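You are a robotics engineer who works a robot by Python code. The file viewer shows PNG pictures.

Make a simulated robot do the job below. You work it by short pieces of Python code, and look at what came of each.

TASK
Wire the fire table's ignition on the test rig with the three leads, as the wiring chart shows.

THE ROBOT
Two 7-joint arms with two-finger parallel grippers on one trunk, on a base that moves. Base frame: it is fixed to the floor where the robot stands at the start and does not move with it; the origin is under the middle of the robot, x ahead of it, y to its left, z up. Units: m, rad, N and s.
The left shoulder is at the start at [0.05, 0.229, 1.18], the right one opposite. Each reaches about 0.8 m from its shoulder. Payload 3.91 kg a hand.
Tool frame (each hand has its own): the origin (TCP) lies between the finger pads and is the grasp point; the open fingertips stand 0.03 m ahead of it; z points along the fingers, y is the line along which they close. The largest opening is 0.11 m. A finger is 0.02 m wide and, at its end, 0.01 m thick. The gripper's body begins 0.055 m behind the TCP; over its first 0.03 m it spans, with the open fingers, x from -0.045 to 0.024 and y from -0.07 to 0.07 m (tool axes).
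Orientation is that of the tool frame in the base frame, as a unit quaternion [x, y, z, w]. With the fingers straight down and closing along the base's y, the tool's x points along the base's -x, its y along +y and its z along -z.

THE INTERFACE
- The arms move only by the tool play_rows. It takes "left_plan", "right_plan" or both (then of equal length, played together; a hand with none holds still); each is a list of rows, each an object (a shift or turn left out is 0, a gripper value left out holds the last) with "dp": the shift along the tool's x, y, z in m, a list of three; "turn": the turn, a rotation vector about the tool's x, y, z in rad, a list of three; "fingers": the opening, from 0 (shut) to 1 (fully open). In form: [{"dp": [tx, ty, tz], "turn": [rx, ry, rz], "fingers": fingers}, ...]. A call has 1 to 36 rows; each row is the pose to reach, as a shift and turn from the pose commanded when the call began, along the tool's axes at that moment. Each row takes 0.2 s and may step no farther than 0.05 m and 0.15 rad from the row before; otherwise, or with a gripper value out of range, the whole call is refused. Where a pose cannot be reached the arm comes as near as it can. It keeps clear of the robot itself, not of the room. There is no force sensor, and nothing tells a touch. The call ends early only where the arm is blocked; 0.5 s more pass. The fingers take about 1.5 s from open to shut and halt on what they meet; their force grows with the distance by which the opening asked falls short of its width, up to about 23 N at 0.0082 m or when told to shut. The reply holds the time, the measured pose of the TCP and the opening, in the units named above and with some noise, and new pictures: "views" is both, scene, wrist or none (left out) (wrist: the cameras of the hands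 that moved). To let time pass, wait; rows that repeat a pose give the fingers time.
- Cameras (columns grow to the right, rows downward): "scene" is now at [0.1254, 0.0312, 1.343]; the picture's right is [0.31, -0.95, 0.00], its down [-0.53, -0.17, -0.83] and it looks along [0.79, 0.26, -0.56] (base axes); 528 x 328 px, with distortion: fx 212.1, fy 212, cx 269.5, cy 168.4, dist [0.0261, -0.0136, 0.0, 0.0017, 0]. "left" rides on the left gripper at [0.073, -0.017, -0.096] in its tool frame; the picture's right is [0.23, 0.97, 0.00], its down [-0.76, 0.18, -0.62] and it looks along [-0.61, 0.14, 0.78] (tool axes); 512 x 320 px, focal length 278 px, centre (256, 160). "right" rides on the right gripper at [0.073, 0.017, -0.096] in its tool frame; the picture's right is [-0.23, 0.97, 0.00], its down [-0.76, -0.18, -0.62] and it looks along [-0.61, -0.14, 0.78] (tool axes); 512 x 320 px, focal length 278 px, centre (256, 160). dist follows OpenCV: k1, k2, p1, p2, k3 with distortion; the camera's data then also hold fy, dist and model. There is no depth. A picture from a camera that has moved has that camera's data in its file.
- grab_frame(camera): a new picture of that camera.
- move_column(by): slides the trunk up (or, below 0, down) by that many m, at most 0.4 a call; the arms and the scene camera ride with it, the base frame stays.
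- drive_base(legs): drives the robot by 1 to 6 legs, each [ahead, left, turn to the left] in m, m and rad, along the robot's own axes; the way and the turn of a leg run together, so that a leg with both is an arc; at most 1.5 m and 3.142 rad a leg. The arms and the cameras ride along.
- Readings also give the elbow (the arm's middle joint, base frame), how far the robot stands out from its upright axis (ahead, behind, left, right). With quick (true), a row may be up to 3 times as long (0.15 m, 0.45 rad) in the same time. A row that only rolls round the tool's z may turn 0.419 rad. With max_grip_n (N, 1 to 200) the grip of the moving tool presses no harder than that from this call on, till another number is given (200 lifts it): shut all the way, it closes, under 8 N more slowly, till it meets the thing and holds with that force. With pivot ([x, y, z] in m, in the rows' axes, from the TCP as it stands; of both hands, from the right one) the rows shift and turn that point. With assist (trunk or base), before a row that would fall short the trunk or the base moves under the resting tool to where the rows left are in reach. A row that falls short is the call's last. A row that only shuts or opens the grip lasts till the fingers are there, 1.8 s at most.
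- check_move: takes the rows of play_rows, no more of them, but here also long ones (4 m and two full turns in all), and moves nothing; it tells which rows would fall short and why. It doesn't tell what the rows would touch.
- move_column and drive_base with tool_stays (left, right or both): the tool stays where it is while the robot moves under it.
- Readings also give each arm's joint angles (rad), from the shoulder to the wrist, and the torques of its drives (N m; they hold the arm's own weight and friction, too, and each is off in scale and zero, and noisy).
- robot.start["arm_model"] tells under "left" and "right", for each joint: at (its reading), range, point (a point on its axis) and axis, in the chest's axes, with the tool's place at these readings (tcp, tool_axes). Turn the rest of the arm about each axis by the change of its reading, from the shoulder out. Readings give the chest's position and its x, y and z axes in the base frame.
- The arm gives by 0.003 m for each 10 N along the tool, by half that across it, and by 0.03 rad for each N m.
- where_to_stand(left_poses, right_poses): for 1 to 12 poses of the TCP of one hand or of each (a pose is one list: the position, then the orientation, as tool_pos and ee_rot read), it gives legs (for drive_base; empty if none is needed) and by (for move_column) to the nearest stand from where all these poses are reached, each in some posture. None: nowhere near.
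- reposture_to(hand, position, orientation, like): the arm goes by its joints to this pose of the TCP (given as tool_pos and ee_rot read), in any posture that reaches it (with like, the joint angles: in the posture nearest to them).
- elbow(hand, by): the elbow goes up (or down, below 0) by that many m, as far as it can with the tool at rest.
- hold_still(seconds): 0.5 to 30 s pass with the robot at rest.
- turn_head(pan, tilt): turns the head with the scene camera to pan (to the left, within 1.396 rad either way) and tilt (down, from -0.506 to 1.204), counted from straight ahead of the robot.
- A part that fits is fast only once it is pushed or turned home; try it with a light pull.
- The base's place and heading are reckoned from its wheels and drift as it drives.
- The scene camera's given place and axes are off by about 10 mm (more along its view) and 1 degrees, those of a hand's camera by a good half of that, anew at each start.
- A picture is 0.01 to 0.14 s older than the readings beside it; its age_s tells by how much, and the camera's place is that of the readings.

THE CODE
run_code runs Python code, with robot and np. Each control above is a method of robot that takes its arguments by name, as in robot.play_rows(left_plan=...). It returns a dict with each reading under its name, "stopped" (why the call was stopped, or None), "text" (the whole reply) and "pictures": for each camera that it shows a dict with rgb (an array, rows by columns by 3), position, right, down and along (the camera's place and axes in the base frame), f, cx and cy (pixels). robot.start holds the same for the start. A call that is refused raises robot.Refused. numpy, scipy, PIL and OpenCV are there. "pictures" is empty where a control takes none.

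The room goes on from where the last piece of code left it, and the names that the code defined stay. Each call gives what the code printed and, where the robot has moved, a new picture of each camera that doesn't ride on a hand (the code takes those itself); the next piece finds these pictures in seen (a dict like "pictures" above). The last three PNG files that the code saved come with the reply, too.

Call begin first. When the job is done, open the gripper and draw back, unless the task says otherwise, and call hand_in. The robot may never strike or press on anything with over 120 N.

Request:
begin()

```text
The code runs in /workdir/runs/start0.
t: 0.0
left_tool_pos: [0.3151, 0.3632, 1.1167]
left_ee_rot: [0.0, 1.0, 0.0, 0.0]
left_gripper_width: 0.1099
left_joint angles: [0.086, 1.897, 0.199, 2.159, 2.0, -1.618, 0.618]
left_joint torques: [5.16, 8.48, 4.15, -3.36, -0.07, -0.04, -0.07]
left_elbow: [0.0601, 0.5211, 1.2833]
right_tool_pos: [0.4159, 0.0158, 1.1925]
right_ee_rot: [0.0, 1.0, 0.0, 0.0]
right_gripper_width: 0.1099
right_joint angles: [1.901, 0.159, -1.337, 1.443, -1.269, 1.883, -1.772]
right_joint torques: [18.38, 1.22, 6.71, -1.67, 0.21, 0.0, 0.03]
right_elbow: [0.3434, -0.2578, 1.2828]
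trunk travel left (down, up): [-0.4, 0.103]
robot x, y, heading: [0.0016, 0.0008, -0.004]
stands out: [0.461, 0.295, 0.593, 0.322]
chest position: [0.0002, -0.0003, 1.1805]
chest axes: [[1.0, 0.0, 0.0], [0.0, 1.0, 0.0], [0.0, 0.0, 1.0]]
head pan, tilt: [0.314, 0.595]
at 0 s; pictures: scene
```

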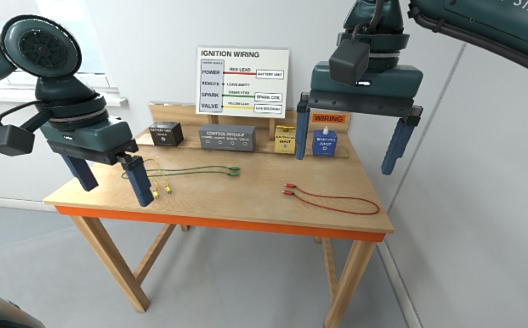

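```python
from PIL import Image
import cv2, json
print(robot.start.keys())
print(robot.start['arm_model'])
for k,p in robot.start['pictures'].items():
    print(k, {a:b for a,b in p.items() if a!='rgb'})
def save(p,name,scale=2,crop=None):
    im=p['rgb']
    if crop: im=im[crop[1]:crop[3],crop[0]:crop[2]]
    im=cv2.resize(im,None,fx=scale,fy=scale,interpolation=cv2.INTER_CUBIC)
    Image.fromarray(im).save(name)
save(robot.start['pictures']['scene'],'s.png',4,(100,30,400,240))
l=robot.grab_frame(camera='left');r=robot.grab_frame(camera='right')
save(l['pictures']['left'],'l.png');save(r['pictures']['right'],'r.png')
print(l['text'])
```

```text
dict_keys(['stopped', 'text', 't', 'left_tool_pos', 'left_ee_rot', 'left_gripper_width', 'left_joint angles', 'left_joint torques', 'left_elbow', 'right_tool_pos', 'right_ee_rot', 'right_gripper_width', 'right_joint angles', 'right_joint torques', 'right_elbow', 'trunk travel left (down, up)', 'robot x, y, heading', 'stands out', 'chest position', 'chest axes', 'head pan, tilt', 'pictures', 'arm_model'])
{'left': {'at': [0.08535, 1.89717, 0.19914, 2.1595, 2.00015, -1.61809, 0.61802], 'range': [[-1.15192, 2.96706], [-0.40143, 2.56563], [-2.56563, 2.56563], [0.03491, 2.51327], [-2.86234, 2.86234], [-2.00713, 2.00713], [-3.00197, 3.00197]], 'point': [[0.05, 0.1646, 0.0], [0.05, 0.229, 0.0], [0.0475, 0.3171, 0.0297], [0.0607, 0.5214, 0.1044], [0.1491, 0.4809, 0.1173], [0.3152, 0.3628, 0.127], [0.3152, 0.3628, 0.072]], 'axis': [[0.0, -1.0, 0.0], [0.9964, 0.0, 0.0852], [0.0273, -0.9472, -0.3195], [0.2763, 0.3143, -0.9082], [-0.8141, 0.5787, -0.0474], [-0.5794, -0.8151, 0.0], [0.0, 0.0001, 1.0]], 'slides': [False, False, False, False, False, False, False], 'tcp': [0.3152, 0.3628, -0.063], 'tool_axes': [[-1.0, 0.0, 0.0], [0.0, 1.0, -0.0001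], [0.0, -0.0001, -1.0]]}, 'right': {'at': [1.90031, 0.15848, -1.33727, 1.44269, -1.2692, 1.88286, -1.77081], 'range': [[-1.15192, 2.96706], [-0.40143, 2.56563], [-2.56563, 2.56563], [0.03491, 2.51327], [-2.86234, 2.86234], [-2.00713, 2.00713], [-3.00197, 3.00197]], 'point': [[0.05, -0.1646, 0.0], [0.05, -0.229, 0.0], [0.1369, -0.2437, 0.0297], [0.3411, -0.2587, 0.1044], [0.3776, -0.1748, 0.1395], [0.4162, 0.0155, 0.2022], [0.4162, 0.0155, 0.1472]], 'axis': [[0.0, -1.0, 0.0], [0.3235, 0.0, -0.9462], [0.9344, -0.1578, 0.3195], [-0.3493, -0.2284, 0.9087], [0.1893, 0.9326, 0.3072], [-0.98, 0.1989, 0.0001], [-0.0001, 0.0002, -1.0]], 'slides': [False, False, False, False, False, False, False], 'tcp': [0.4162, 0.0155, 0.0122], 'tool_axes': [[-1.0, 0.0002, 0.0001], [0.0002, 1.0, 0.0002], [-0.0001, 0.0002, -1.0]]}}
scene {'position': array([0.1254, 0.0312, 1.343 ]), 'right': array([ 0.3086, -0.9512,  0.    ]), 'down': array([-0.5335, -0.1731, -0.8279]), 'along': array([ 0.7875,  0.2555, -0.5609]), 'f': 212.1, 'cx': 269.5, 'cy': 168.4, 'fy': 212.0, 'dist': array([ 0.0261, -0.0136,  0.    ,  0.0017,  0.    ]), 'model': 'radial', 'age_s': 0.05}
right {'position': array([0.3435, 0.0331, 1.2867]), 'right': array([ 2.275e-01,  9.738e-01, -3.000e-04]), 'down': array([ 0.7621, -0.1778,  0.6225]), 'along': array([ 0.6061, -0.1418, -0.7826]), 'f': 277.6, 'cx': 256.0, 'cy': 160.0, 'age_s': 0.028}
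left {'position': array([0.2425, 0.3456, 1.2118]), 'right': array([-0.2268,  0.974 ,  0.0013]), 'down': array([0.7612, 0.1764, 0.6241]), 'along': array([ 0.6076,  0.1425, -0.7814]), 'f': 277.6, 'cx': 256.0, 'cy': 160.0, 'age_s': 0.048}
taken
at 0 s; pictures: s.png, l.png, r.png
```

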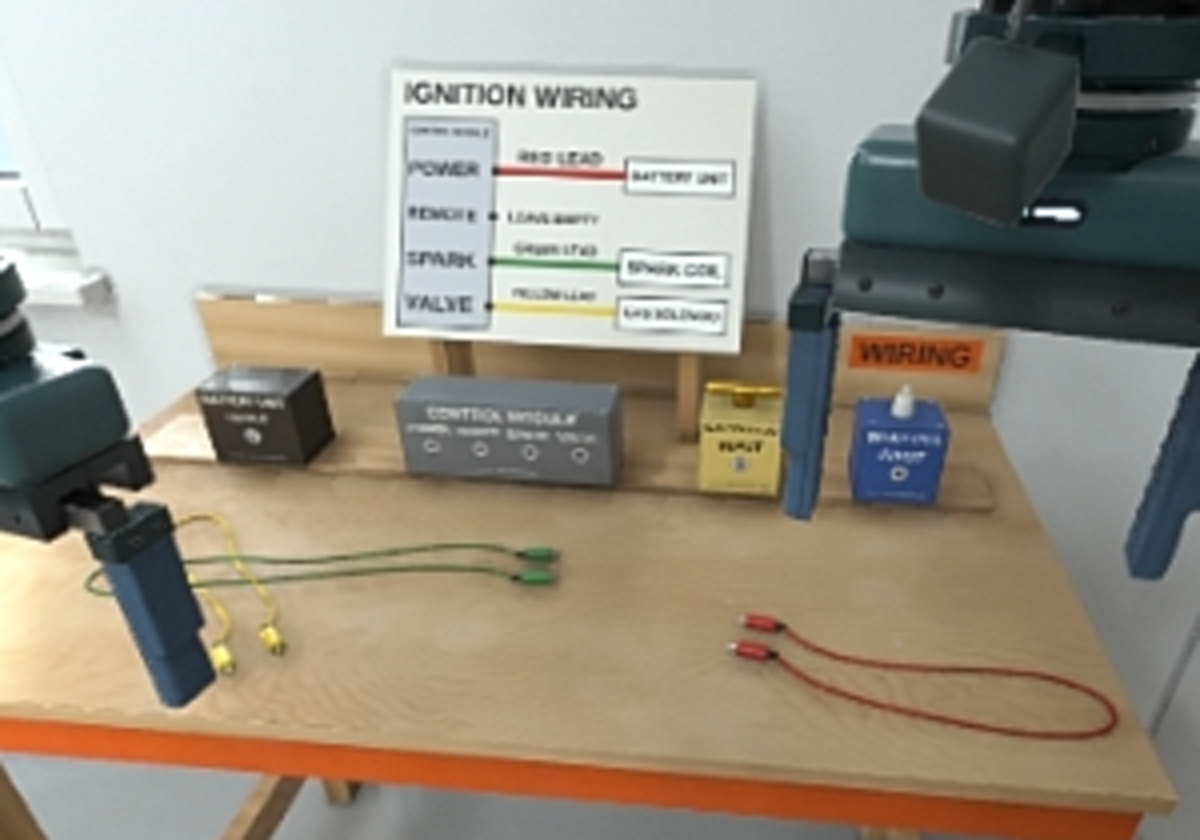

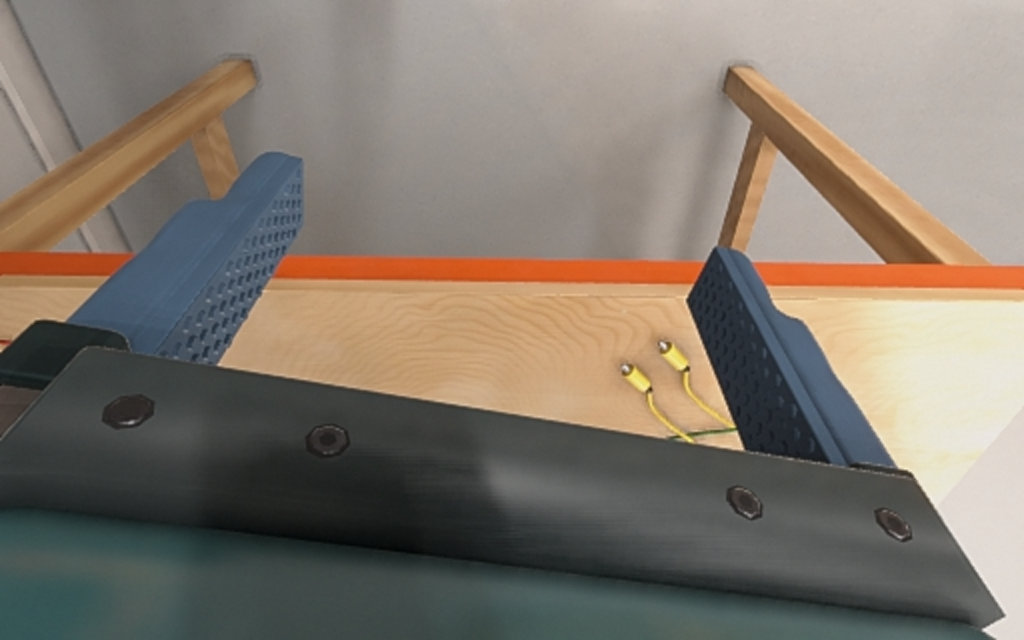

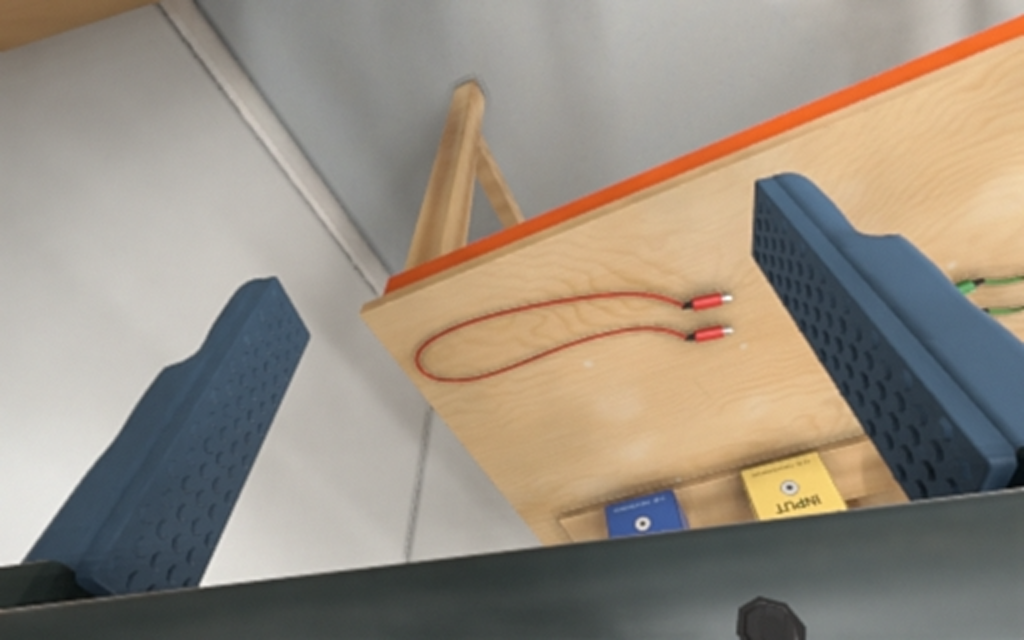

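```python
from scipy.spatial.transform import Rotation as Rot
np.set_printoptions(precision=4,suppress=True,linewidth=150)
def ray(p,u,v):
    if 'dist' in p:
        K=np.array([[p['f'],0,p['cx']],[0,p.get('fy',p['f']),p['cy']],[0,0,1]])
        x,y=cv2.undistortPoints(np.array([[[u,v]]],float),K,np.array(p['dist']))[0,0]
    else:
        x=(u-p['cx'])/p['f'];y=(v-p['cy'])/p['f']
    d=np.array(p['along'])+x*np.array(p['right'])+y*np.array(p['down'])
    return np.array(p['position']),d/np.linalg.norm(d)
def proj(p,X):
    X=np.array(X,float)-p['position']
    c=np.array([X@p['right'],X@p['down'],X@p['along']])
    if 'dist' in p:
        K=np.array([[p['f'],0,p['cx']],[0,p.get('fy',p['f']),p['cy']],[0,0,1]])
        return cv2.projectPoints(c[None],np.zeros(3),np.zeros(3),K,np.array(p['dist']))[0][0,0]
    return np.array([p['cx']+p['f']*c[0]/c[2],p['cy']+p['f']*c[1]/c[2]])
def tri(obs):
    A=np.zeros((3,3));b=np.zeros(3)
    for p,u,v in obs:
        o,d=ray(p,u,v);M=np.eye(3)-np.outer(d,d);A+=M;b+=M@o
    X=np.linalg.solve(A,b)
    return X,[ (proj(p,X)-[u,v]).round(1) for p,u,v in obs]
def onz(p,u,v,z):
    o,d=ray(p,u,v);return o+d*(z-o[2])/d[2]
S0=robot.start['pictures']['scene'];R0=r['pictures']['right'];L0=l['pictures']['left']
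print(tri([(S0,290.5,185.75),(R0,354.5,166.5)]))
print(tri([(S0,288,192.75),(R0,353.5,151)]))
print('yellow',tri([(S0,100+272/4,30+638/4),(L0,637/2,379/2)]))
print('corner',tri([(S0,100+1175/4,30+800/4),(R0,362/2,312/2)]))
print('ysock',tri([(S0,100+740/4,30+464/4),(R0,790/2,487/2)]))
print('bsock',tri([(S0,100+898/4,30+474/4),(R0,643/2,523/2)]))
```

```text
(array([0.7763, 0.1553, 0.8148]), [array([-0.1, -0. ]), array([-0.2, -0. ])])
(array([0.7329, 0.1544, 0.8139]), [array([0., 0.]), array([ 0., -0.])])
yellow (array([0.5371, 0.5197, 0.8869]), [array([-0.4,  1.1]), array([-0.4,  2.2])])
corner (array([ 0.6475, -0.1934,  0.8327]), [array([ 1.4, -0.4]), array([ 1.6, -1.2])])
ysock (array([1.0763, 0.2571, 0.8251]), [array([-0.3, -0.4]), array([-0.8, -0.5])])
bsock (array([1.2429, 0.0589, 0.7544]), [array([0.7, 0.1]), array([ 1.1, -0.2])])
at 0 s; pictures: none, as the robot has not moved
```

```python
for z in (0.82,0.85,0.88):
    print(z)
    for n,(u,v) in dict(FL=(44,200),FR=(394,230),BR=(348,135),red=(289,189),green=(234,172),yel=(162,192),batt=(165,145),ctl=(227,150),ysol=(285,153),blue=(324,155)).items():
        print('  ',n,onz(S0,u,v,z))
    print('  L edge',onz(L0,140,140,z),onz(L0,512,148,z))
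    print('  R edge',onz(R0,181,156,z),onz(R0,512,24,z))
```

```text
0.82
   FL [0.4184 0.9761 0.82  ]
   FR [ 0.6577 -0.1954  0.82  ]
   BR [ 1.3199 -0.0505  0.82  ]
   red [0.7485 0.1546 0.82  ]
   green [0.7865 0.4058 0.82  ]
   yel [0.5841 0.6056 0.82  ]
   batt [0.8985 0.8567 0.82  ]
   ctl [0.9509 0.5243 0.82  ]
   ysol [1.0118 0.2386 0.82  ]
   blue [1.0509 0.0546 0.82  ]
  L edge [0.5493 0.2143 0.82  ] [0.4199 0.8471 0.82  ]
  R edge [ 0.6582 -0.2041  0.82  ] [0.5334 0.3949 0.82  ]
0.85
   FL [0.4016 0.9219 0.85  ]
   FR [ 0.6272 -0.1824  0.85  ]
   BR [ 1.2514 -0.0458  0.85  ]
   red [0.7128 0.1475 0.85  ]
   green [0.7486 0.3843 0.85  ]
   yel [0.5578 0.5726 0.85  ]
   batt [0.8541 0.8094 0.85  ]
   ctl [0.9035 0.496  0.85  ]
   ysol [0.961  0.2267 0.85  ]
   blue [0.9978 0.0532 0.85  ]
  L edge [0.5258 0.2243 0.85  ] [0.4063 0.8087 0.85  ]
  R edge [ 0.6379 -0.1889  0.85  ] [0.5211 0.3716 0.85  ]
0.88
   FL [0.3847 0.8677 0.88  ]
   FR [ 0.5966 -0.1694  0.88  ]
   BR [ 1.1829 -0.0412  0.88  ]
   red [0.677  0.1405 0.88  ]
   green [0.7107 0.3628 0.88  ]
   yel [0.5315 0.5397 0.88  ]
   batt [0.8098 0.762  0.88  ]
   ctl [0.8562 0.4677 0.88  ]
   ysol [0.9101 0.2148 0.88  ]
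   blue [0.9447 0.0519 0.88  ]
  L edge [0.5023 0.2344 0.88  ] [0.3928 0.7703 0.88  ]
  R edge [ 0.6177 -0.1736  0.88  ] [0.5089 0.3484 0.88  ]
at 0 s; pictures: none, as the robot has not moved
```

```python
o=robot.drive_base(legs=[[0,0,0.2],[0.10,0.26,0]])
print(o['text'])
o=robot.turn_head(pan=0,tilt=0.65)
S1=o['pictures']['scene']
save(S1,'s.png',3)
```

```text
t: 4.0
left_tool_pos: [0.278, 0.6929, 1.1177]
left_ee_rot: [-0.103, 0.995, 0.0, 0.0]
left_gripper_width: 0.1099
left_joint angles: [0.086, 1.897, 0.199, 2.159, 2.0, -1.618, 0.618]
left_joint torques: [4.98, 9.01, 4.12, -3.28, -0.07, -0.04, -0.08]
left_elbow: [-0.003, 0.7975, 1.2857]
right_tool_pos: [0.4486, 0.3741, 1.1922]
right_ee_rot: [-0.103, 0.995, -0.001, 0.0]
right_gripper_width: 0.1099
right_joint angles: [1.901, 0.159, -1.337, 1.443, -1.269, 1.883, -1.772]
right_joint torques: [18.5, 1.69, 6.77, -0.97, 0.23, 0.05, 0.06]
right_elbow: [0.4308, 0.091, 1.2825]
trunk travel left (down, up): [-0.4, 0.103]
robot x, y, heading: [0.0465, 0.2715, 0.201]
stands out: [0.461, 0.295, 0.593, 0.321]
chest position: [0.0444, 0.2731, 1.1795]
chest axes: [[0.9788, 0.2047, 0.0], [-0.2047, 0.9788, -0.0002], [0.0, 0.0002, 1.0]]
head pan, tilt: [0.314, 0.595]
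at 5 s; pictures: scene, s.png
```

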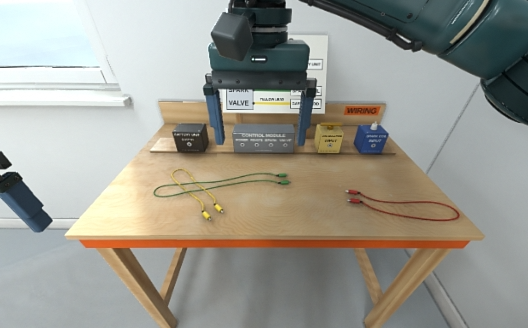

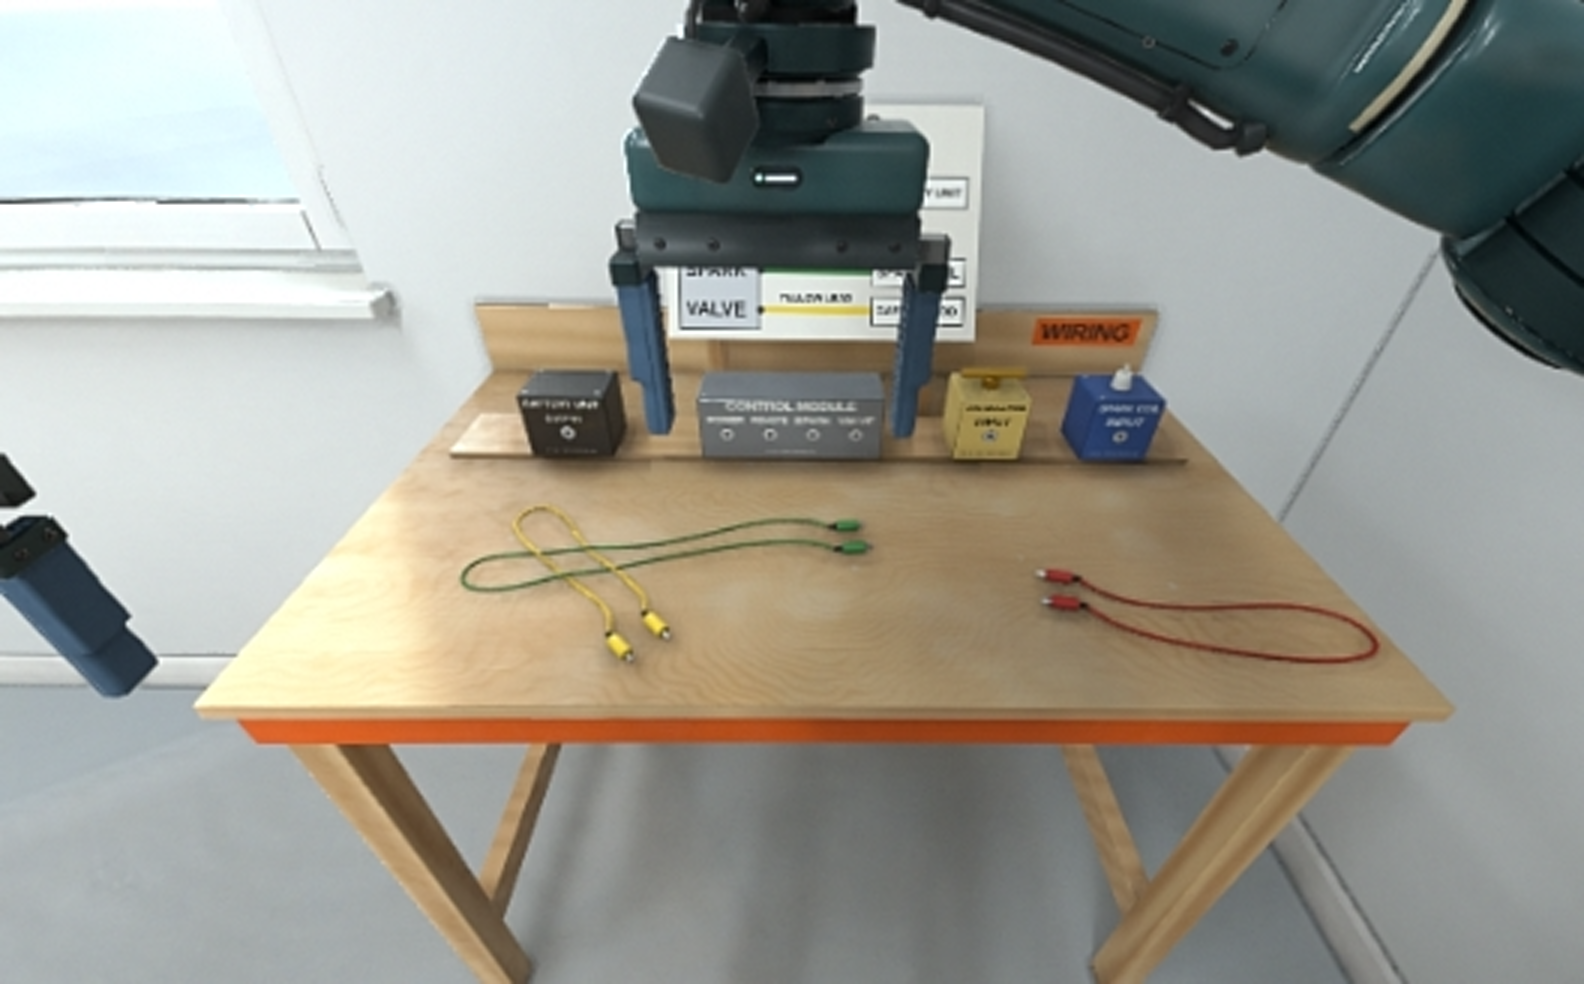

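```python
def c0(u,v): return (S0,100+u/4-0.375,30+v/4-0.375)
def c1(u,v): return (S1,u/3-1/3,v/3-1/3)
pts=dict(batt=[c0(253,436),c1(568,432)],power=[c0(431,446),c1(727,434)],remote=[c0(480,449),c1(769,434)],spark=[c0(530,452),c1(812,435)],valve=[c0(580,455),c1(855,435)],
sol=[c0(740,464),c1(990,436)],coil=[c0(898,474),c1(1119,436)],r1=[c0(762,623),c1(1060,576)],r2=[c0(752,651),c1(1066,603)],g1=[c0(540,555),c1(846,526)],g2=[c0(536,578),c1(854,547)],y1=[c0(272,638),c1(655,623)],y2=[c0(223,657),c1(619,646)],FR=[c0(1175,800),c1(1453,709)])
H=0.203
RT=Rot.from_euler('z',H).as_matrix()
for k,v in pts.items():
    X,e=tri(v);print(k,X,RT.T@X,e)
print(RT.T@np.array([0.0465,0.2715,0]))
```

```text
batt [0.7912 0.7427 0.9244] [0.9247 0.5679 0.9244] [array([ 0. , -0.1]), array([0. , 0.1])]
power [0.8353 0.547  0.9209] [0.9285 0.3674 0.9209] [array([-0. ,  0.1]), array([ 0. , -0.1])]
remote [0.8506 0.4959 0.9181] [0.9331 0.3143 0.9181] [array([-0. ,  0.1]), array([ 0. , -0.1])]
spark [0.8631 0.4421 0.9165] [0.9345 0.259  0.9165] [array([-0. ,  0.2]), array([ 0. , -0.2])]
valve [0.875  0.3882 0.9158] [0.9353 0.2038 0.9158] [array([-0. ,  0.2]), array([ 0. , -0.2])]
sol [0.9116 0.2185 0.9138] [0.9369 0.0302 0.9138] [array([-0.1,  0.2]), array([ 0.1, -0.2])]
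coil [0.9502 0.0562 0.9098] [ 0.942  -0.1365  0.9098] [array([-0.,  0.]), array([-0.,  0.])]
r1 [0.7059 0.1432 0.8724] [ 0.7203 -0.0021  0.8724] [array([-0.1,  0.2]), array([ 0. , -0.2])]
r2 [0.6641 0.142  0.8744] [0.6791 0.0052 0.8744] [array([-0.1,  0.2]), array([ 0. , -0.2])]
g1 [0.7427 0.3767 0.8722] [0.8033 0.2192 0.8722] [array([-0.1,  0.2]), array([ 0.1, -0.2])]
g2 [0.7037 0.3616 0.8749] [0.7621 0.2123 0.8749] [array([-0. ,  0.1]), array([ 0. , -0.1])]
y1 [0.5469 0.5293 0.8825] [0.6424 0.4082 0.8825] [array([-0. ,  0.1]), array([ 0. , -0.1])]
y2 [0.5142 0.5505 0.8826] [0.6146 0.4355 0.8826] [array([-0.1,  0.2]), array([ 0.1, -0.2])]
FR [ 0.62   -0.1776  0.8568] [ 0.5715 -0.299   0.8568] [array([-0.1,  0.3]), array([ 0. , -0.3])]
[0.1003 0.2566 0.    ]
at 5 s; pictures: none, as the robot has not moved
```

```python
last={}
def upd(o):
    global last
    if 'left_tool_pos' in o: last=o
    return o
def meas(h,o=None):
    o=o or last
    return RT.T@np.array(o[h+'_tool_pos']), RT.T@Rot.from_quat(o[h+'_ee_rot']).as_matrix()
def toT(p):
    q=dict(p)
    for k in ('position','right','down','along'): q[k]=RT.T@np.array(p[k])
    return q
for i in range(4):
    o=upd(robot.hold_still(seconds=0.5))
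    print(o['right_tool_pos'],o['right_ee_rot'],o['robot x, y, heading'],o['chest position'])
g=robot.grab_frame(camera='right');print(g.keys())
for i in range(4):
    g=robot.grab_frame(camera='right')['pictures']['right'];print(g['position'],g['along'],g['right'])
o=robot.turn_head(pan=0,tilt=1.2)
save(o['pictures']['scene'],'s.png',2)
```

```text
[0.4486, 0.3741, 1.1922] [-0.103, 0.995, -0.001, 0.0] [0.0465, 0.2717, 0.201] [0.0444, 0.2731, 1.1795]
[0.4486, 0.3741, 1.1922] [-0.103, 0.995, -0.001, 0.0] [0.0465, 0.2717, 0.201] [0.0444, 0.2731, 1.1795]
[0.4486, 0.3741, 1.1922] [-0.103, 0.995, -0.001, 0.0] [0.0465, 0.2717, 0.201] [0.0444, 0.2731, 1.1795]
[0.4486, 0.3741, 1.1922] [-0.103, 0.995, -0.001, 0.0] [0.0465, 0.2717, 0.201] [0.0444, 0.2731, 1.1795]
dict_keys(['stopped', 'text', 'taken', 'pictures'])
[0.3744 0.3763 1.2876] [ 0.6227 -0.0144 -0.7823] [ 0.0227  0.9997 -0.0004]
[0.3744 0.3763 1.2876] [ 0.6227 -0.0144 -0.7823] [ 0.0227  0.9997 -0.0004]
[0.3744 0.3763 1.2876] [ 0.6227 -0.0144 -0.7823] [ 0.0227  0.9997 -0.0004]
[0.3744 0.3763 1.2876] [ 0.6227 -0.0144 -0.7823] [ 0.0227  0.9997 -0.0004]
at 9 s; pictures: scene, s.png
```

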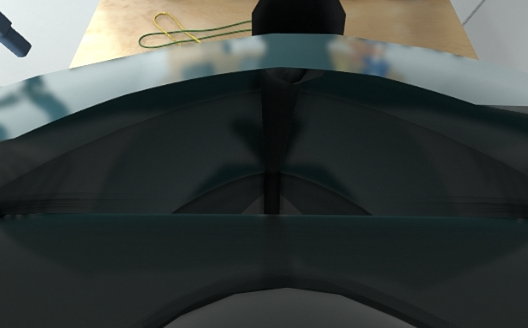

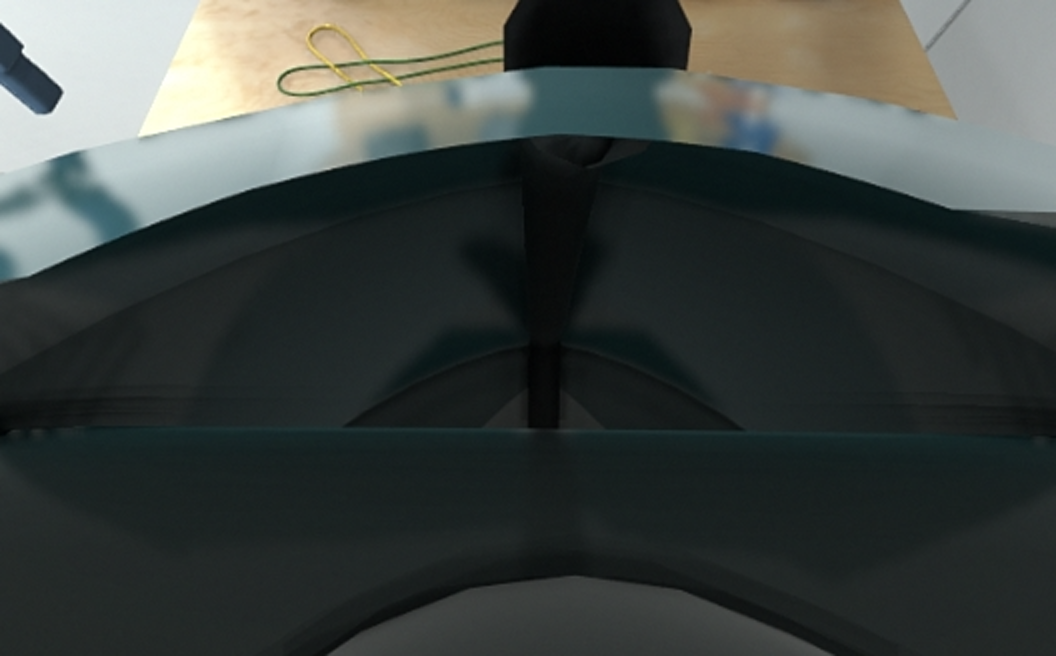

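```python
robot.turn_head(pan=0,tilt=0.65)
o=upd(robot.drive_base(legs=[[0.11,0,0]]))
print(o['text'])
def Rt(yaw=0,tilt=0):
    t=np.radians(tilt)
    R=np.array([[-np.cos(t),0,-np.sin(t)],[0,1,0],[np.sin(t),0,-np.cos(t)]]).T
    return Rot.from_euler('z',np.radians(yaw)).as_matrix()@R
cmd={}
def resync(h):
    cmd[h]=meas(h)
def mkrows(P0,R0,wps,step=0.035,astep=0.12):
    rows=[];Pa,Ra=P0,R0
    for P,R in wps:
        P=np.array(P,float)
        rv=Rot.from_matrix(Ra.T@R).as_rotvec()
        n=max(1,int(np.ceil(max(np.linalg.norm(P-Pa)/step,np.linalg.norm(rv)/astep))))
        for i in range(1,n+1):
            s=i/n
            rows.append((Pa+s*(P-Pa),Ra@Rot.from_rotvec(rv*s).as_matrix()))
        Pa,Ra=P,R
    return rows
def rel(P0,R0,rows,f=None):
    out=[]
    for P,R in rows:
        d={'dp':(R0.T@(P-P0)).tolist(),'turn':Rot.from_matrix(R0.T@R).as_rotvec().tolist()}
        if f is not None: d['fingers']=f
        out.append(d)
    return out
def chk(h,wps):
    P0,R0=cmd[h]
    rows=mkrows(P0,R0,wps,0.15,0.4)
    return robot.check_move(**{h+'_plan':rel(P0,R0,rows)})['text']
def go(h,wps,f=None,step=0.035,astep=0.12,quiet=False,**kw):
    if isinstance(wps,tuple): wps=[wps]
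    rows=mkrows(*cmd[h],wps,step,astep)
    while rows:
        part,rows=rows[:24],rows[24:]
        P0,R0=cmd[h]
        o=upd(robot.play_rows(**{h+'_plan':rel(P0,R0,part,f)},**kw))
        cmd[h]=part[-1]
        P,R=meas(h)
        e=P-cmd[h][0];ea=Rot.from_matrix(R@cmd[h][1].T).as_rotvec()
        if o['stopped'] or np.linalg.norm(e)>0.008 or np.linalg.norm(ea)>0.05:
            print('!!STOP',o['stopped'],e,ea,o['text']);resync(h);return False
    if not quiet: print(h,'at',P,'err',e,ea,'w',o[h+'_gripper_width'],'q',o[h+'_joint angles'])
    return True
def cam(c):
    return toT(robot.grab_frame(camera=c)['pictures'][c])
resync('left');resync('right')
print(cmd, RT.T@np.array(last['chest position']))
print(chk('right',[([0.70,0.1,1.10],Rt(0,0)),([0.76,0.05,1.0],Rt(0,20))]))
print(chk('left',[([0.70,0.55,1.10],Rt(0,0)),([0.76,0.5,1.0],Rt(0,20))]))
```

```text
t: 11.4
left_tool_pos: [0.3841, 0.7167, 1.1171]
left_ee_rot: [-0.105, 0.994, 0.0, 0.0]
left_gripper_width: 0.1099
left_joint angles: [0.086, 1.897, 0.199, 2.159, 2.0, -1.618, 0.618]
left_joint torques: [4.87, 8.4, 4.2, -3.31, -0.04, -0.02, -0.09]
left_elbow: [0.1031, 0.8174, 1.2845]
right_tool_pos: [0.5563, 0.3977, 1.1913]
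right_ee_rot: [-0.105, 0.995, 0.0, 0.001]
right_gripper_width: 0.1099
right_joint angles: [1.901, 0.159, -1.337, 1.443, -1.269, 1.883, -1.772]
right_joint torques: [18.24, 2.08, 6.56, -1.72, 0.16, 0.06, -0.09]
right_elbow: [0.5387, 0.1136, 1.2854]
trunk travel left (down, up): [-0.4, 0.103]
robot x, y, heading: [0.1515, 0.2995, 0.207]
stands out: [0.462, 0.295, 0.593, 0.322]
chest position: [0.1525, 0.2958, 1.1798]
chest axes: [[0.9782, 0.2077, -0.0007], [-0.2077, 0.9782, 0.0], [0.0006, 0.0002, 1.0]]
head pan, tilt: [0.0, 0.651]
{'left': (array([0.5207, 0.6245, 1.1171]), array([[-1.    , -0.0075,  0.    ],
       [-0.0075,  1.    ,  0.    ],
       [ 0.    ,  0.    , -1.    ]])), 'right': (array([0.6251, 0.2774, 1.1913]), array([[-1.    , -0.0073,  0.002 ],
       [-0.0073,  1.    , -0.0002],
       [-0.002 , -0.0002, -1.    ]]))} [0.209  0.259  1.1798]
every row is in reach
every row is in reach
at 11 s; pictures: scene
```

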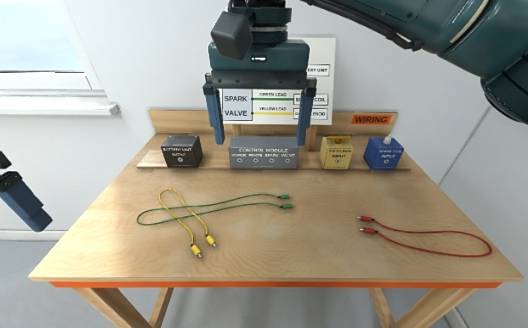

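```python
go('right',[([0.70,0.08,1.10],Rt(0,0)),([0.80,0.03,0.99],Rt(0,20))])
go('left',[([0.66,0.52,1.08],Rt(0,0)),([0.74,0.48,0.98],Rt(0,0))])
def show(p,name,scale=2.5,crop=None,flip=True):
    im=p['rgb']
    if crop: im=im[crop[1]:crop[3],crop[0]:crop[2]]
    im=cv2.resize(im,None,fx=scale,fy=scale,interpolation=cv2.INTER_CUBIC)
    if flip: im=im[::-1,::-1]
    Image.fromarray(np.ascontiguousarray(im)).save(name)
R1=cam('right');L1=cam('left');S2=cam('scene')
show(R1,'r.png');show(L1,'l.png');show(S2,'s.png',6,(200,30,350,180),False)
```

```text
right at [0.8002 0.0301 0.9919] err [0.0002 0.0001 0.0019] [0.0002 0.0016 0.0045] w 0.1099 q [1.597, 0.737, -1.641, 1.491, -1.794, 1.271, -2.342]
left at [0.7345 0.4812 0.9819] err [-0.0055  0.0012  0.0019] [ 0.004  -0.0004 -0.0027] w 0.1099 q [-1.157, 2.564, 0.89, 1.478, 1.979, -1.192, 0.693]
at 17 s; pictures: scene, r.png, l.png, s.png
```

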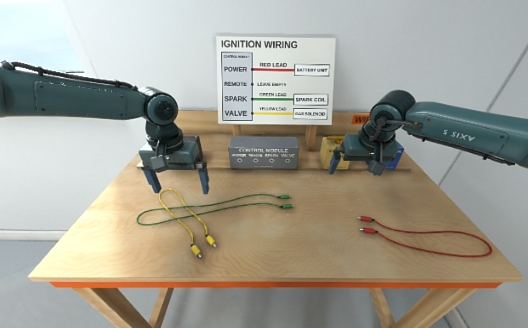

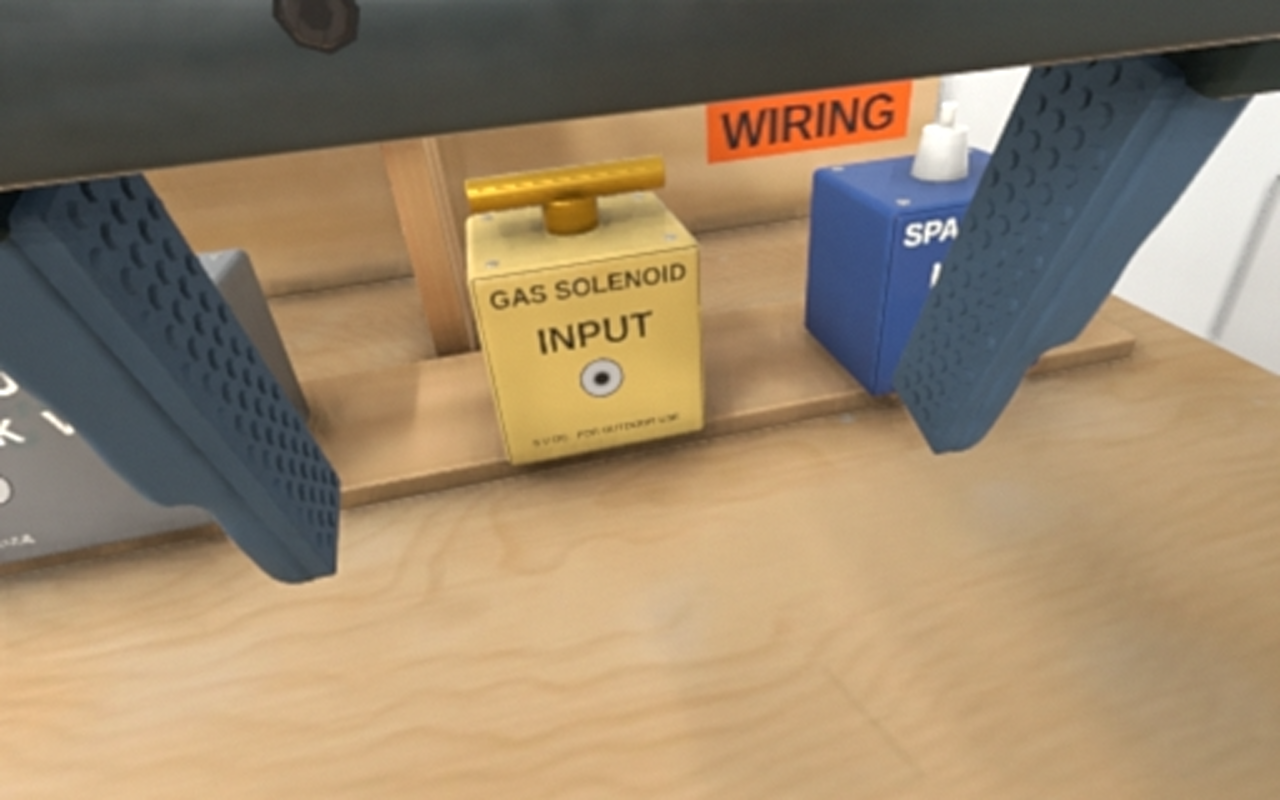

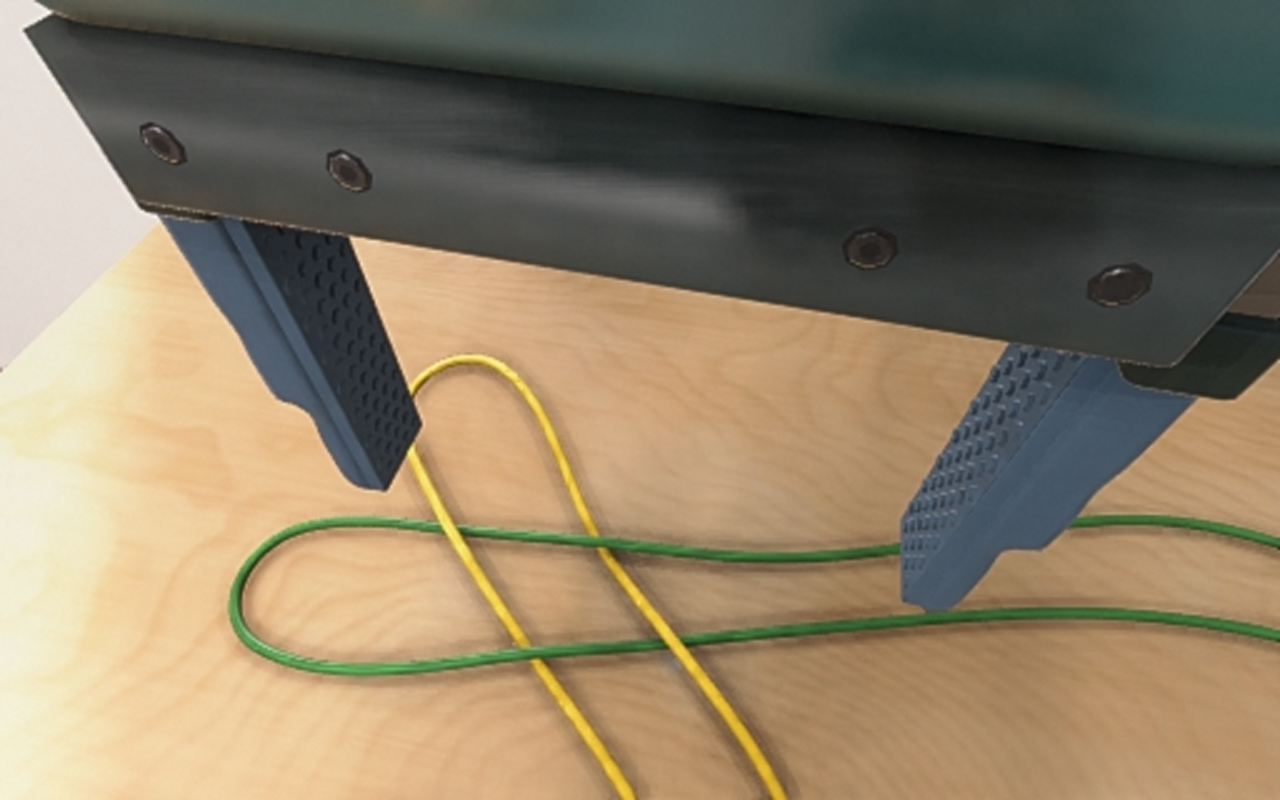

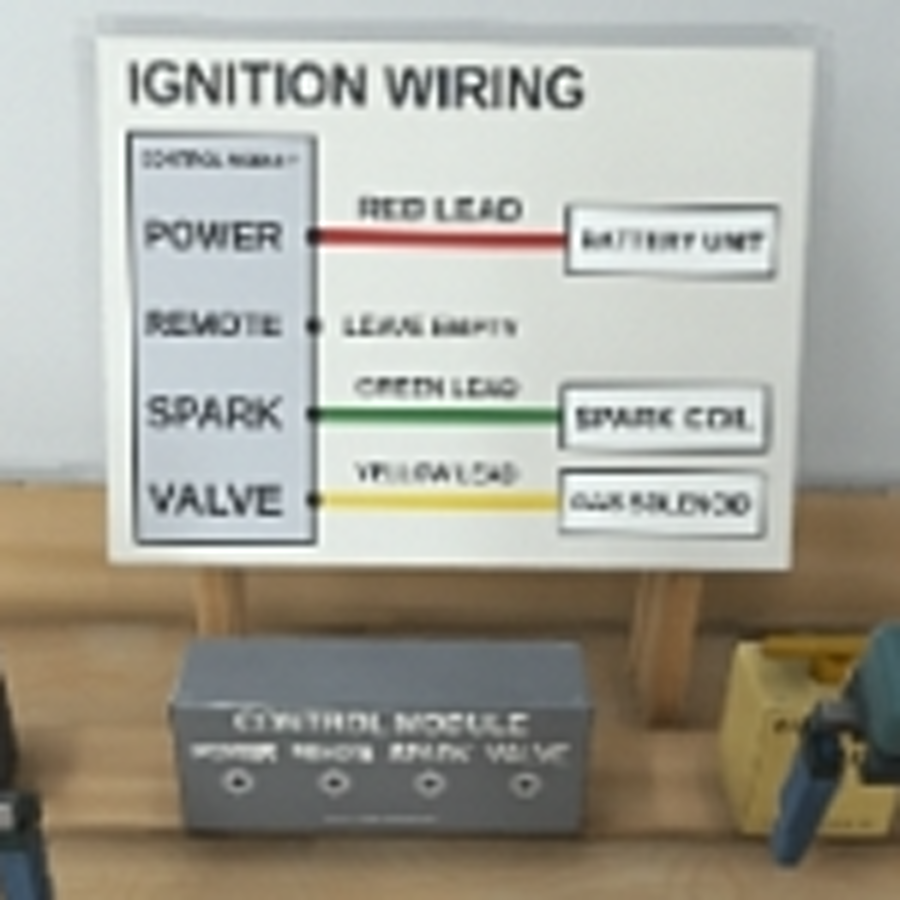

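```python
show(L1,'l.png',8,(215,40,355,130))
AM=robot.start['arm_model']
def fk(h,q,full=False):
    m=AM[h];R=np.eye(3);t=np.zeros(3);pts=[]
    for i in range(7):
        a=np.array(m['axis'][i]);a=a/np.linalg.norm(a);p=np.array(m['point'][i])
        pts.append(R@p+t)
        Ri=Rot.from_rotvec(a*(q[i]-m['at'][i])).as_matrix()
        t=t+R@(p-Ri@p);R=R@Ri
    P=R@np.array(m['tcp'])+t;Rr=R@np.array(m['tool_axes']).T
    return (P,Rr,pts) if full else (P,Rr)
def chest():
    return RT.T@np.array(last['chest position']),RT.T@np.array(last['chest axes']).T
from scipy.optimize import least_squares
def ik(h,P,R,q0,w=0.02,margin=0.1):
    c,C=chest();Pc=C.T@(np.array(P)-c);Rc=C.T@R
    rg=np.array(AM[h]['range']);lo=rg[:,0]+margin;hi=rg[:,1]-margin
    q0=np.clip(q0,lo+1e-3,hi-1e-3)
    def f(q):
        p,r=fk(h,q)
        return np.r_[(p-Pc)*10,Rot.from_matrix(r@Rc.T).as_rotvec()*3,w*(q-q0)]
    s=least_squares(f,q0,bounds=(lo,hi))
    return s.x,np.linalg.norm(s.fun[:6]),c+C@fk(h,s.x,True)[2][3]
for h in ('left','right'):
    c,C=chest();p,r_=fk(h,last[h+'_joint angles']);print(c+C@p,meas(h)[0])
rng=np.random.default_rng(0)
sols=[]
for i in range(25):
    rg=np.array(AM['left']['range']);q,e,el=ik('left',[0.70,0.5,1.05],Rt(0,0),rng.uniform(rg[:,0],rg[:,1]),0.005,0.3)
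    if e<0.01: print(q.round(2),el)
```

```text
[0.7336 0.4821 0.982 ] [0.7345 0.4812 0.9819]
[0.7986 0.0308 0.9915] [0.7989 0.0294 0.991 ]
[ 2.18  0.69 -2.27  1.63  2.03 -1.3   0.7 ] [0.4663 0.6749 1.3123]
[ 1.64  0.81 -1.48  1.63 -1.51  1.71 -2.33] [0.4811 0.7019 1.1981]
[ 1.93  0.79 -1.88  1.63 -1.33  1.5  -2.36] [0.4735 0.6972 1.2551]
[ 1.64  0.81 -1.48  1.63  1.63 -1.71  0.81] [0.4811 0.7019 1.198 ]
[ 1.64  0.81 -1.48  1.63  1.63 -1.71  0.81] [0.4811 0.7019 1.198 ]
[ 1.64  0.81 -1.48  1.63  1.63 -1.71  0.81] [0.4811 0.7019 1.198 ]
[ 1.64  0.81 -1.48  1.63  1.63 -1.71  0.81] [0.4811 0.7019 1.198 ]
[ 1.64  0.81 -1.48  1.63  1.63 -1.71  0.81] [0.4811 0.7019 1.198 ]
[ 1.64  0.81 -1.48  1.63 -1.51  1.71 -2.33] [0.4811 0.7019 1.1981]
at 17 s; pictures: l.png
```

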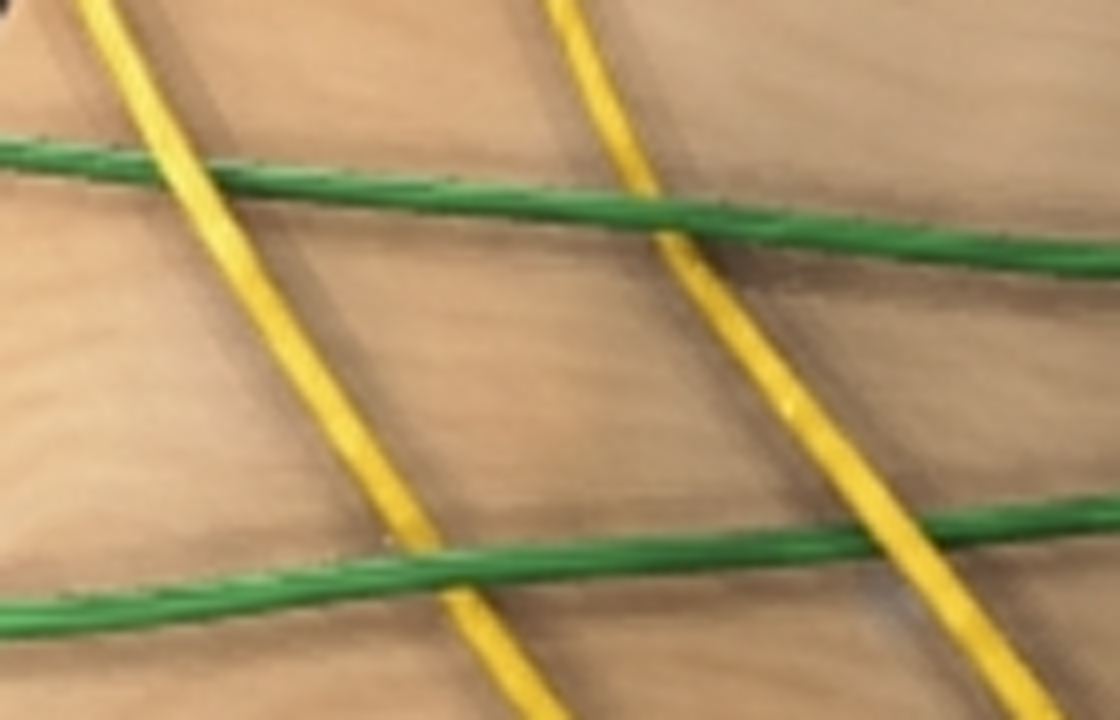

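```python
go('left',[([0.66,0.52,1.08],Rt(0,0)),([0.60,0.58,1.13],Rt(0,0))])
def repost(h,P,R,like):
    o=upd(robot.reposture_to(hand=h,position=(RT@np.array(P)).tolist(),orientation=Rot.from_matrix(RT@R).as_quat().tolist(),like=list(map(float,like))))
    cmd[h]=(np.array(P,float),R);print(o['stopped'],meas(h)[0],o[h+'_joint angles'],o['chest position'])
q,e,el=ik('left',[0.62,0.56,1.13],Rt(0,0),[1.64,0.81,-1.48,1.63,1.63,-1.71,0.81]);print(q,e,el)
repost('left',[0.62,0.56,1.13],Rt(0,0),q)
```

```text
left at [0.5976 0.5795 1.1347] err [-0.0024 -0.0005  0.0047] [-0.0022 -0.0018 -0.0027] w 0.1099 q [-0.602, 2.054, 0.867, 1.929, 2.011, -1.613, 0.689]
[ 1.7848  1.0822 -1.3802  1.8645  1.7863 -1.9013  0.8218] 8.07417014864721e-05 [0.4134 0.7535 1.2185]
None [0.6214 0.5596 1.1292] [1.497, 1.058, -1.094, 1.894, 1.67, -1.976, 0.84] [0.1519, 0.2962, 1.2028]
at 23 s; pictures: scene
```

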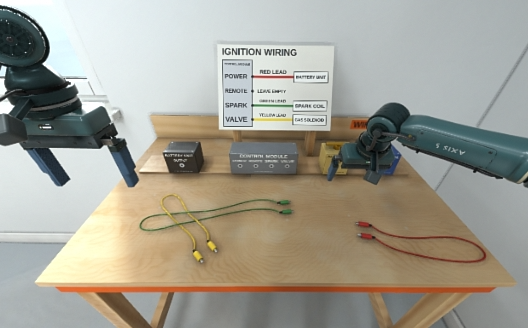

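```python
print(meas('right')[0],cmd['right'][0])
SOCK=dict(batt=[0.927,0.568,0.92],power=[0.93,0.367,0.918],remote=[0.932,0.313,0.918],spark=[0.933,0.259,0.917],valve=[0.935,0.204,0.916],sol=[0.937,0.03,0.914],coil=[0.94,-0.137,0.912])
SOCK={k:np.array(v) for k,v in SOCK.items()}
def lookpose(h,X,d,yaw,tilt):
    R=Rt(yaw,tilt);s=1 if h=='right' else -1
    al=np.array([-0.61,-0.14*s,0.78]);cp=np.array([0.073,0.017*s,-0.096])
    return np.array(X)-R@(cp+al*d),R
views={'left':[],'right':[]}
def snap(h):
    o=upd(robot.hold_still(seconds=0.5))
    p=cam(h);p['tool']=meas(h);p['w']=o[h+'_gripper_width'];return p
def mosaic(ps,name,cols=2,scale=1.5,flip=True):
    ims=[cv2.resize(p['rgb'] if isinstance(p,dict) else p,None,fx=scale,fy=scale,interpolation=cv2.INTER_CUBIC) for p in ps]
    if flip: ims=[i[::-1,::-1] for i in ims]
    while len(ims)%cols: ims.append(np.zeros_like(ims[0]))
    Image.fromarray(np.vstack([np.hstack(ims[i:i+cols]) for i in range(0,len(ims),cols)])).save(name)
plan=[([0.935,-0.08,0.93],0.30,0,20),([0.935,-0.13,0.92],0.25,-25,25),([0.935,0.03,0.92],0.25,25,25),([0.935,0.13,0.93],0.33,0,10),([0.935,0.24,0.92],0.25,0,30),([0.935,0.27,0.92],0.28,35,20),([0.935,0.23,0.92],0.28,-20,15),([0.935,0.2,0.95],0.36,10,30)]
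for X,d,yaw,tilt in plan:
    P,R=lookpose('right',X,d,yaw,tilt);print(P)
    if not go('right',(P,R)): break
    views['right'].append(snap('right'))
mosaic(views['right'],'r.png')
```

```text
[0.7992 0.0293 0.9907] [0.8  0.03 0.99]
[ 0.7844 -0.055   1.0221]
right at [ 0.7817 -0.0554  1.0226] err [-0.0028 -0.0004  0.0005] [ 0.0017 -0.0029  0.0049] w 0.1099 q [1.518, 0.948, -1.503, 1.539, -1.799, 1.306, -2.524]
[ 0.8394 -0.0656  0.9761]
right at [ 0.8398 -0.0639  0.9747] err [ 0.0004  0.0016 -0.0014] [-0.0026  0.003  -0.0014] w 0.1099 q [1.449, 0.754, -1.55, 1.281, -2.014, 1.253, -2.094]
[ 0.8242 -0.0018  0.9761]
right at [ 0.8214 -0.0003  0.9769] err [-0.0028  0.0015  0.0008] [-0.0026  0.0007  0.0018] w 0.1099 q [1.41, 0.81, -1.492, 1.372, -1.738, 1.08, -2.991]
[0.7806 0.1592 1.0667]
right at [0.7778 0.1589 1.0647] err [-0.0028 -0.0003 -0.002 ] [ 0.0001 -0.0006  0.0021] w 0.1099 q [1.623, 0.4, -1.494, 1.33, -1.689, 1.574, -2.211]
[0.8167 0.258  0.966 ]
right at [0.8158 0.2586 0.9652] err [-0.0009  0.0006 -0.0008] [-0.0021  0.0031 -0.0003] w 0.1099 q [1.484, 0.152, -1.688, 1.23, -2.101, 1.21, -1.922]
[0.8127 0.2115 1.0016]
right at [0.811 0.211 1.002] err [-0.0017 -0.0004  0.0004] [0.0041 0.0017 0.0015] w 0.1099 q [1.527, 0.339, -1.581, 1.241, -1.703, 1.199, -2.82]
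[0.8241 0.294  1.0129]
right at [0.8222 0.2962 1.013 ] err [-0.0019  0.0022  0.0001] [ 0.0053  0.0051 -0.0049] w 0.1099 q [1.576, -0.161, -1.625, 0.67, -1.761, 1.445, -1.936]
[0.7132 0.1948 1.0367]
right at [0.7114 0.1968 1.0381] err [-0.0018  0.002   0.0014] [ 0.0062 -0.002   0.0034] w 0.1099 q [1.676, 0.539, -1.698, 1.899, -2.012, 1.288, -1.864]
at 40 s; pictures: scene, r.png
```

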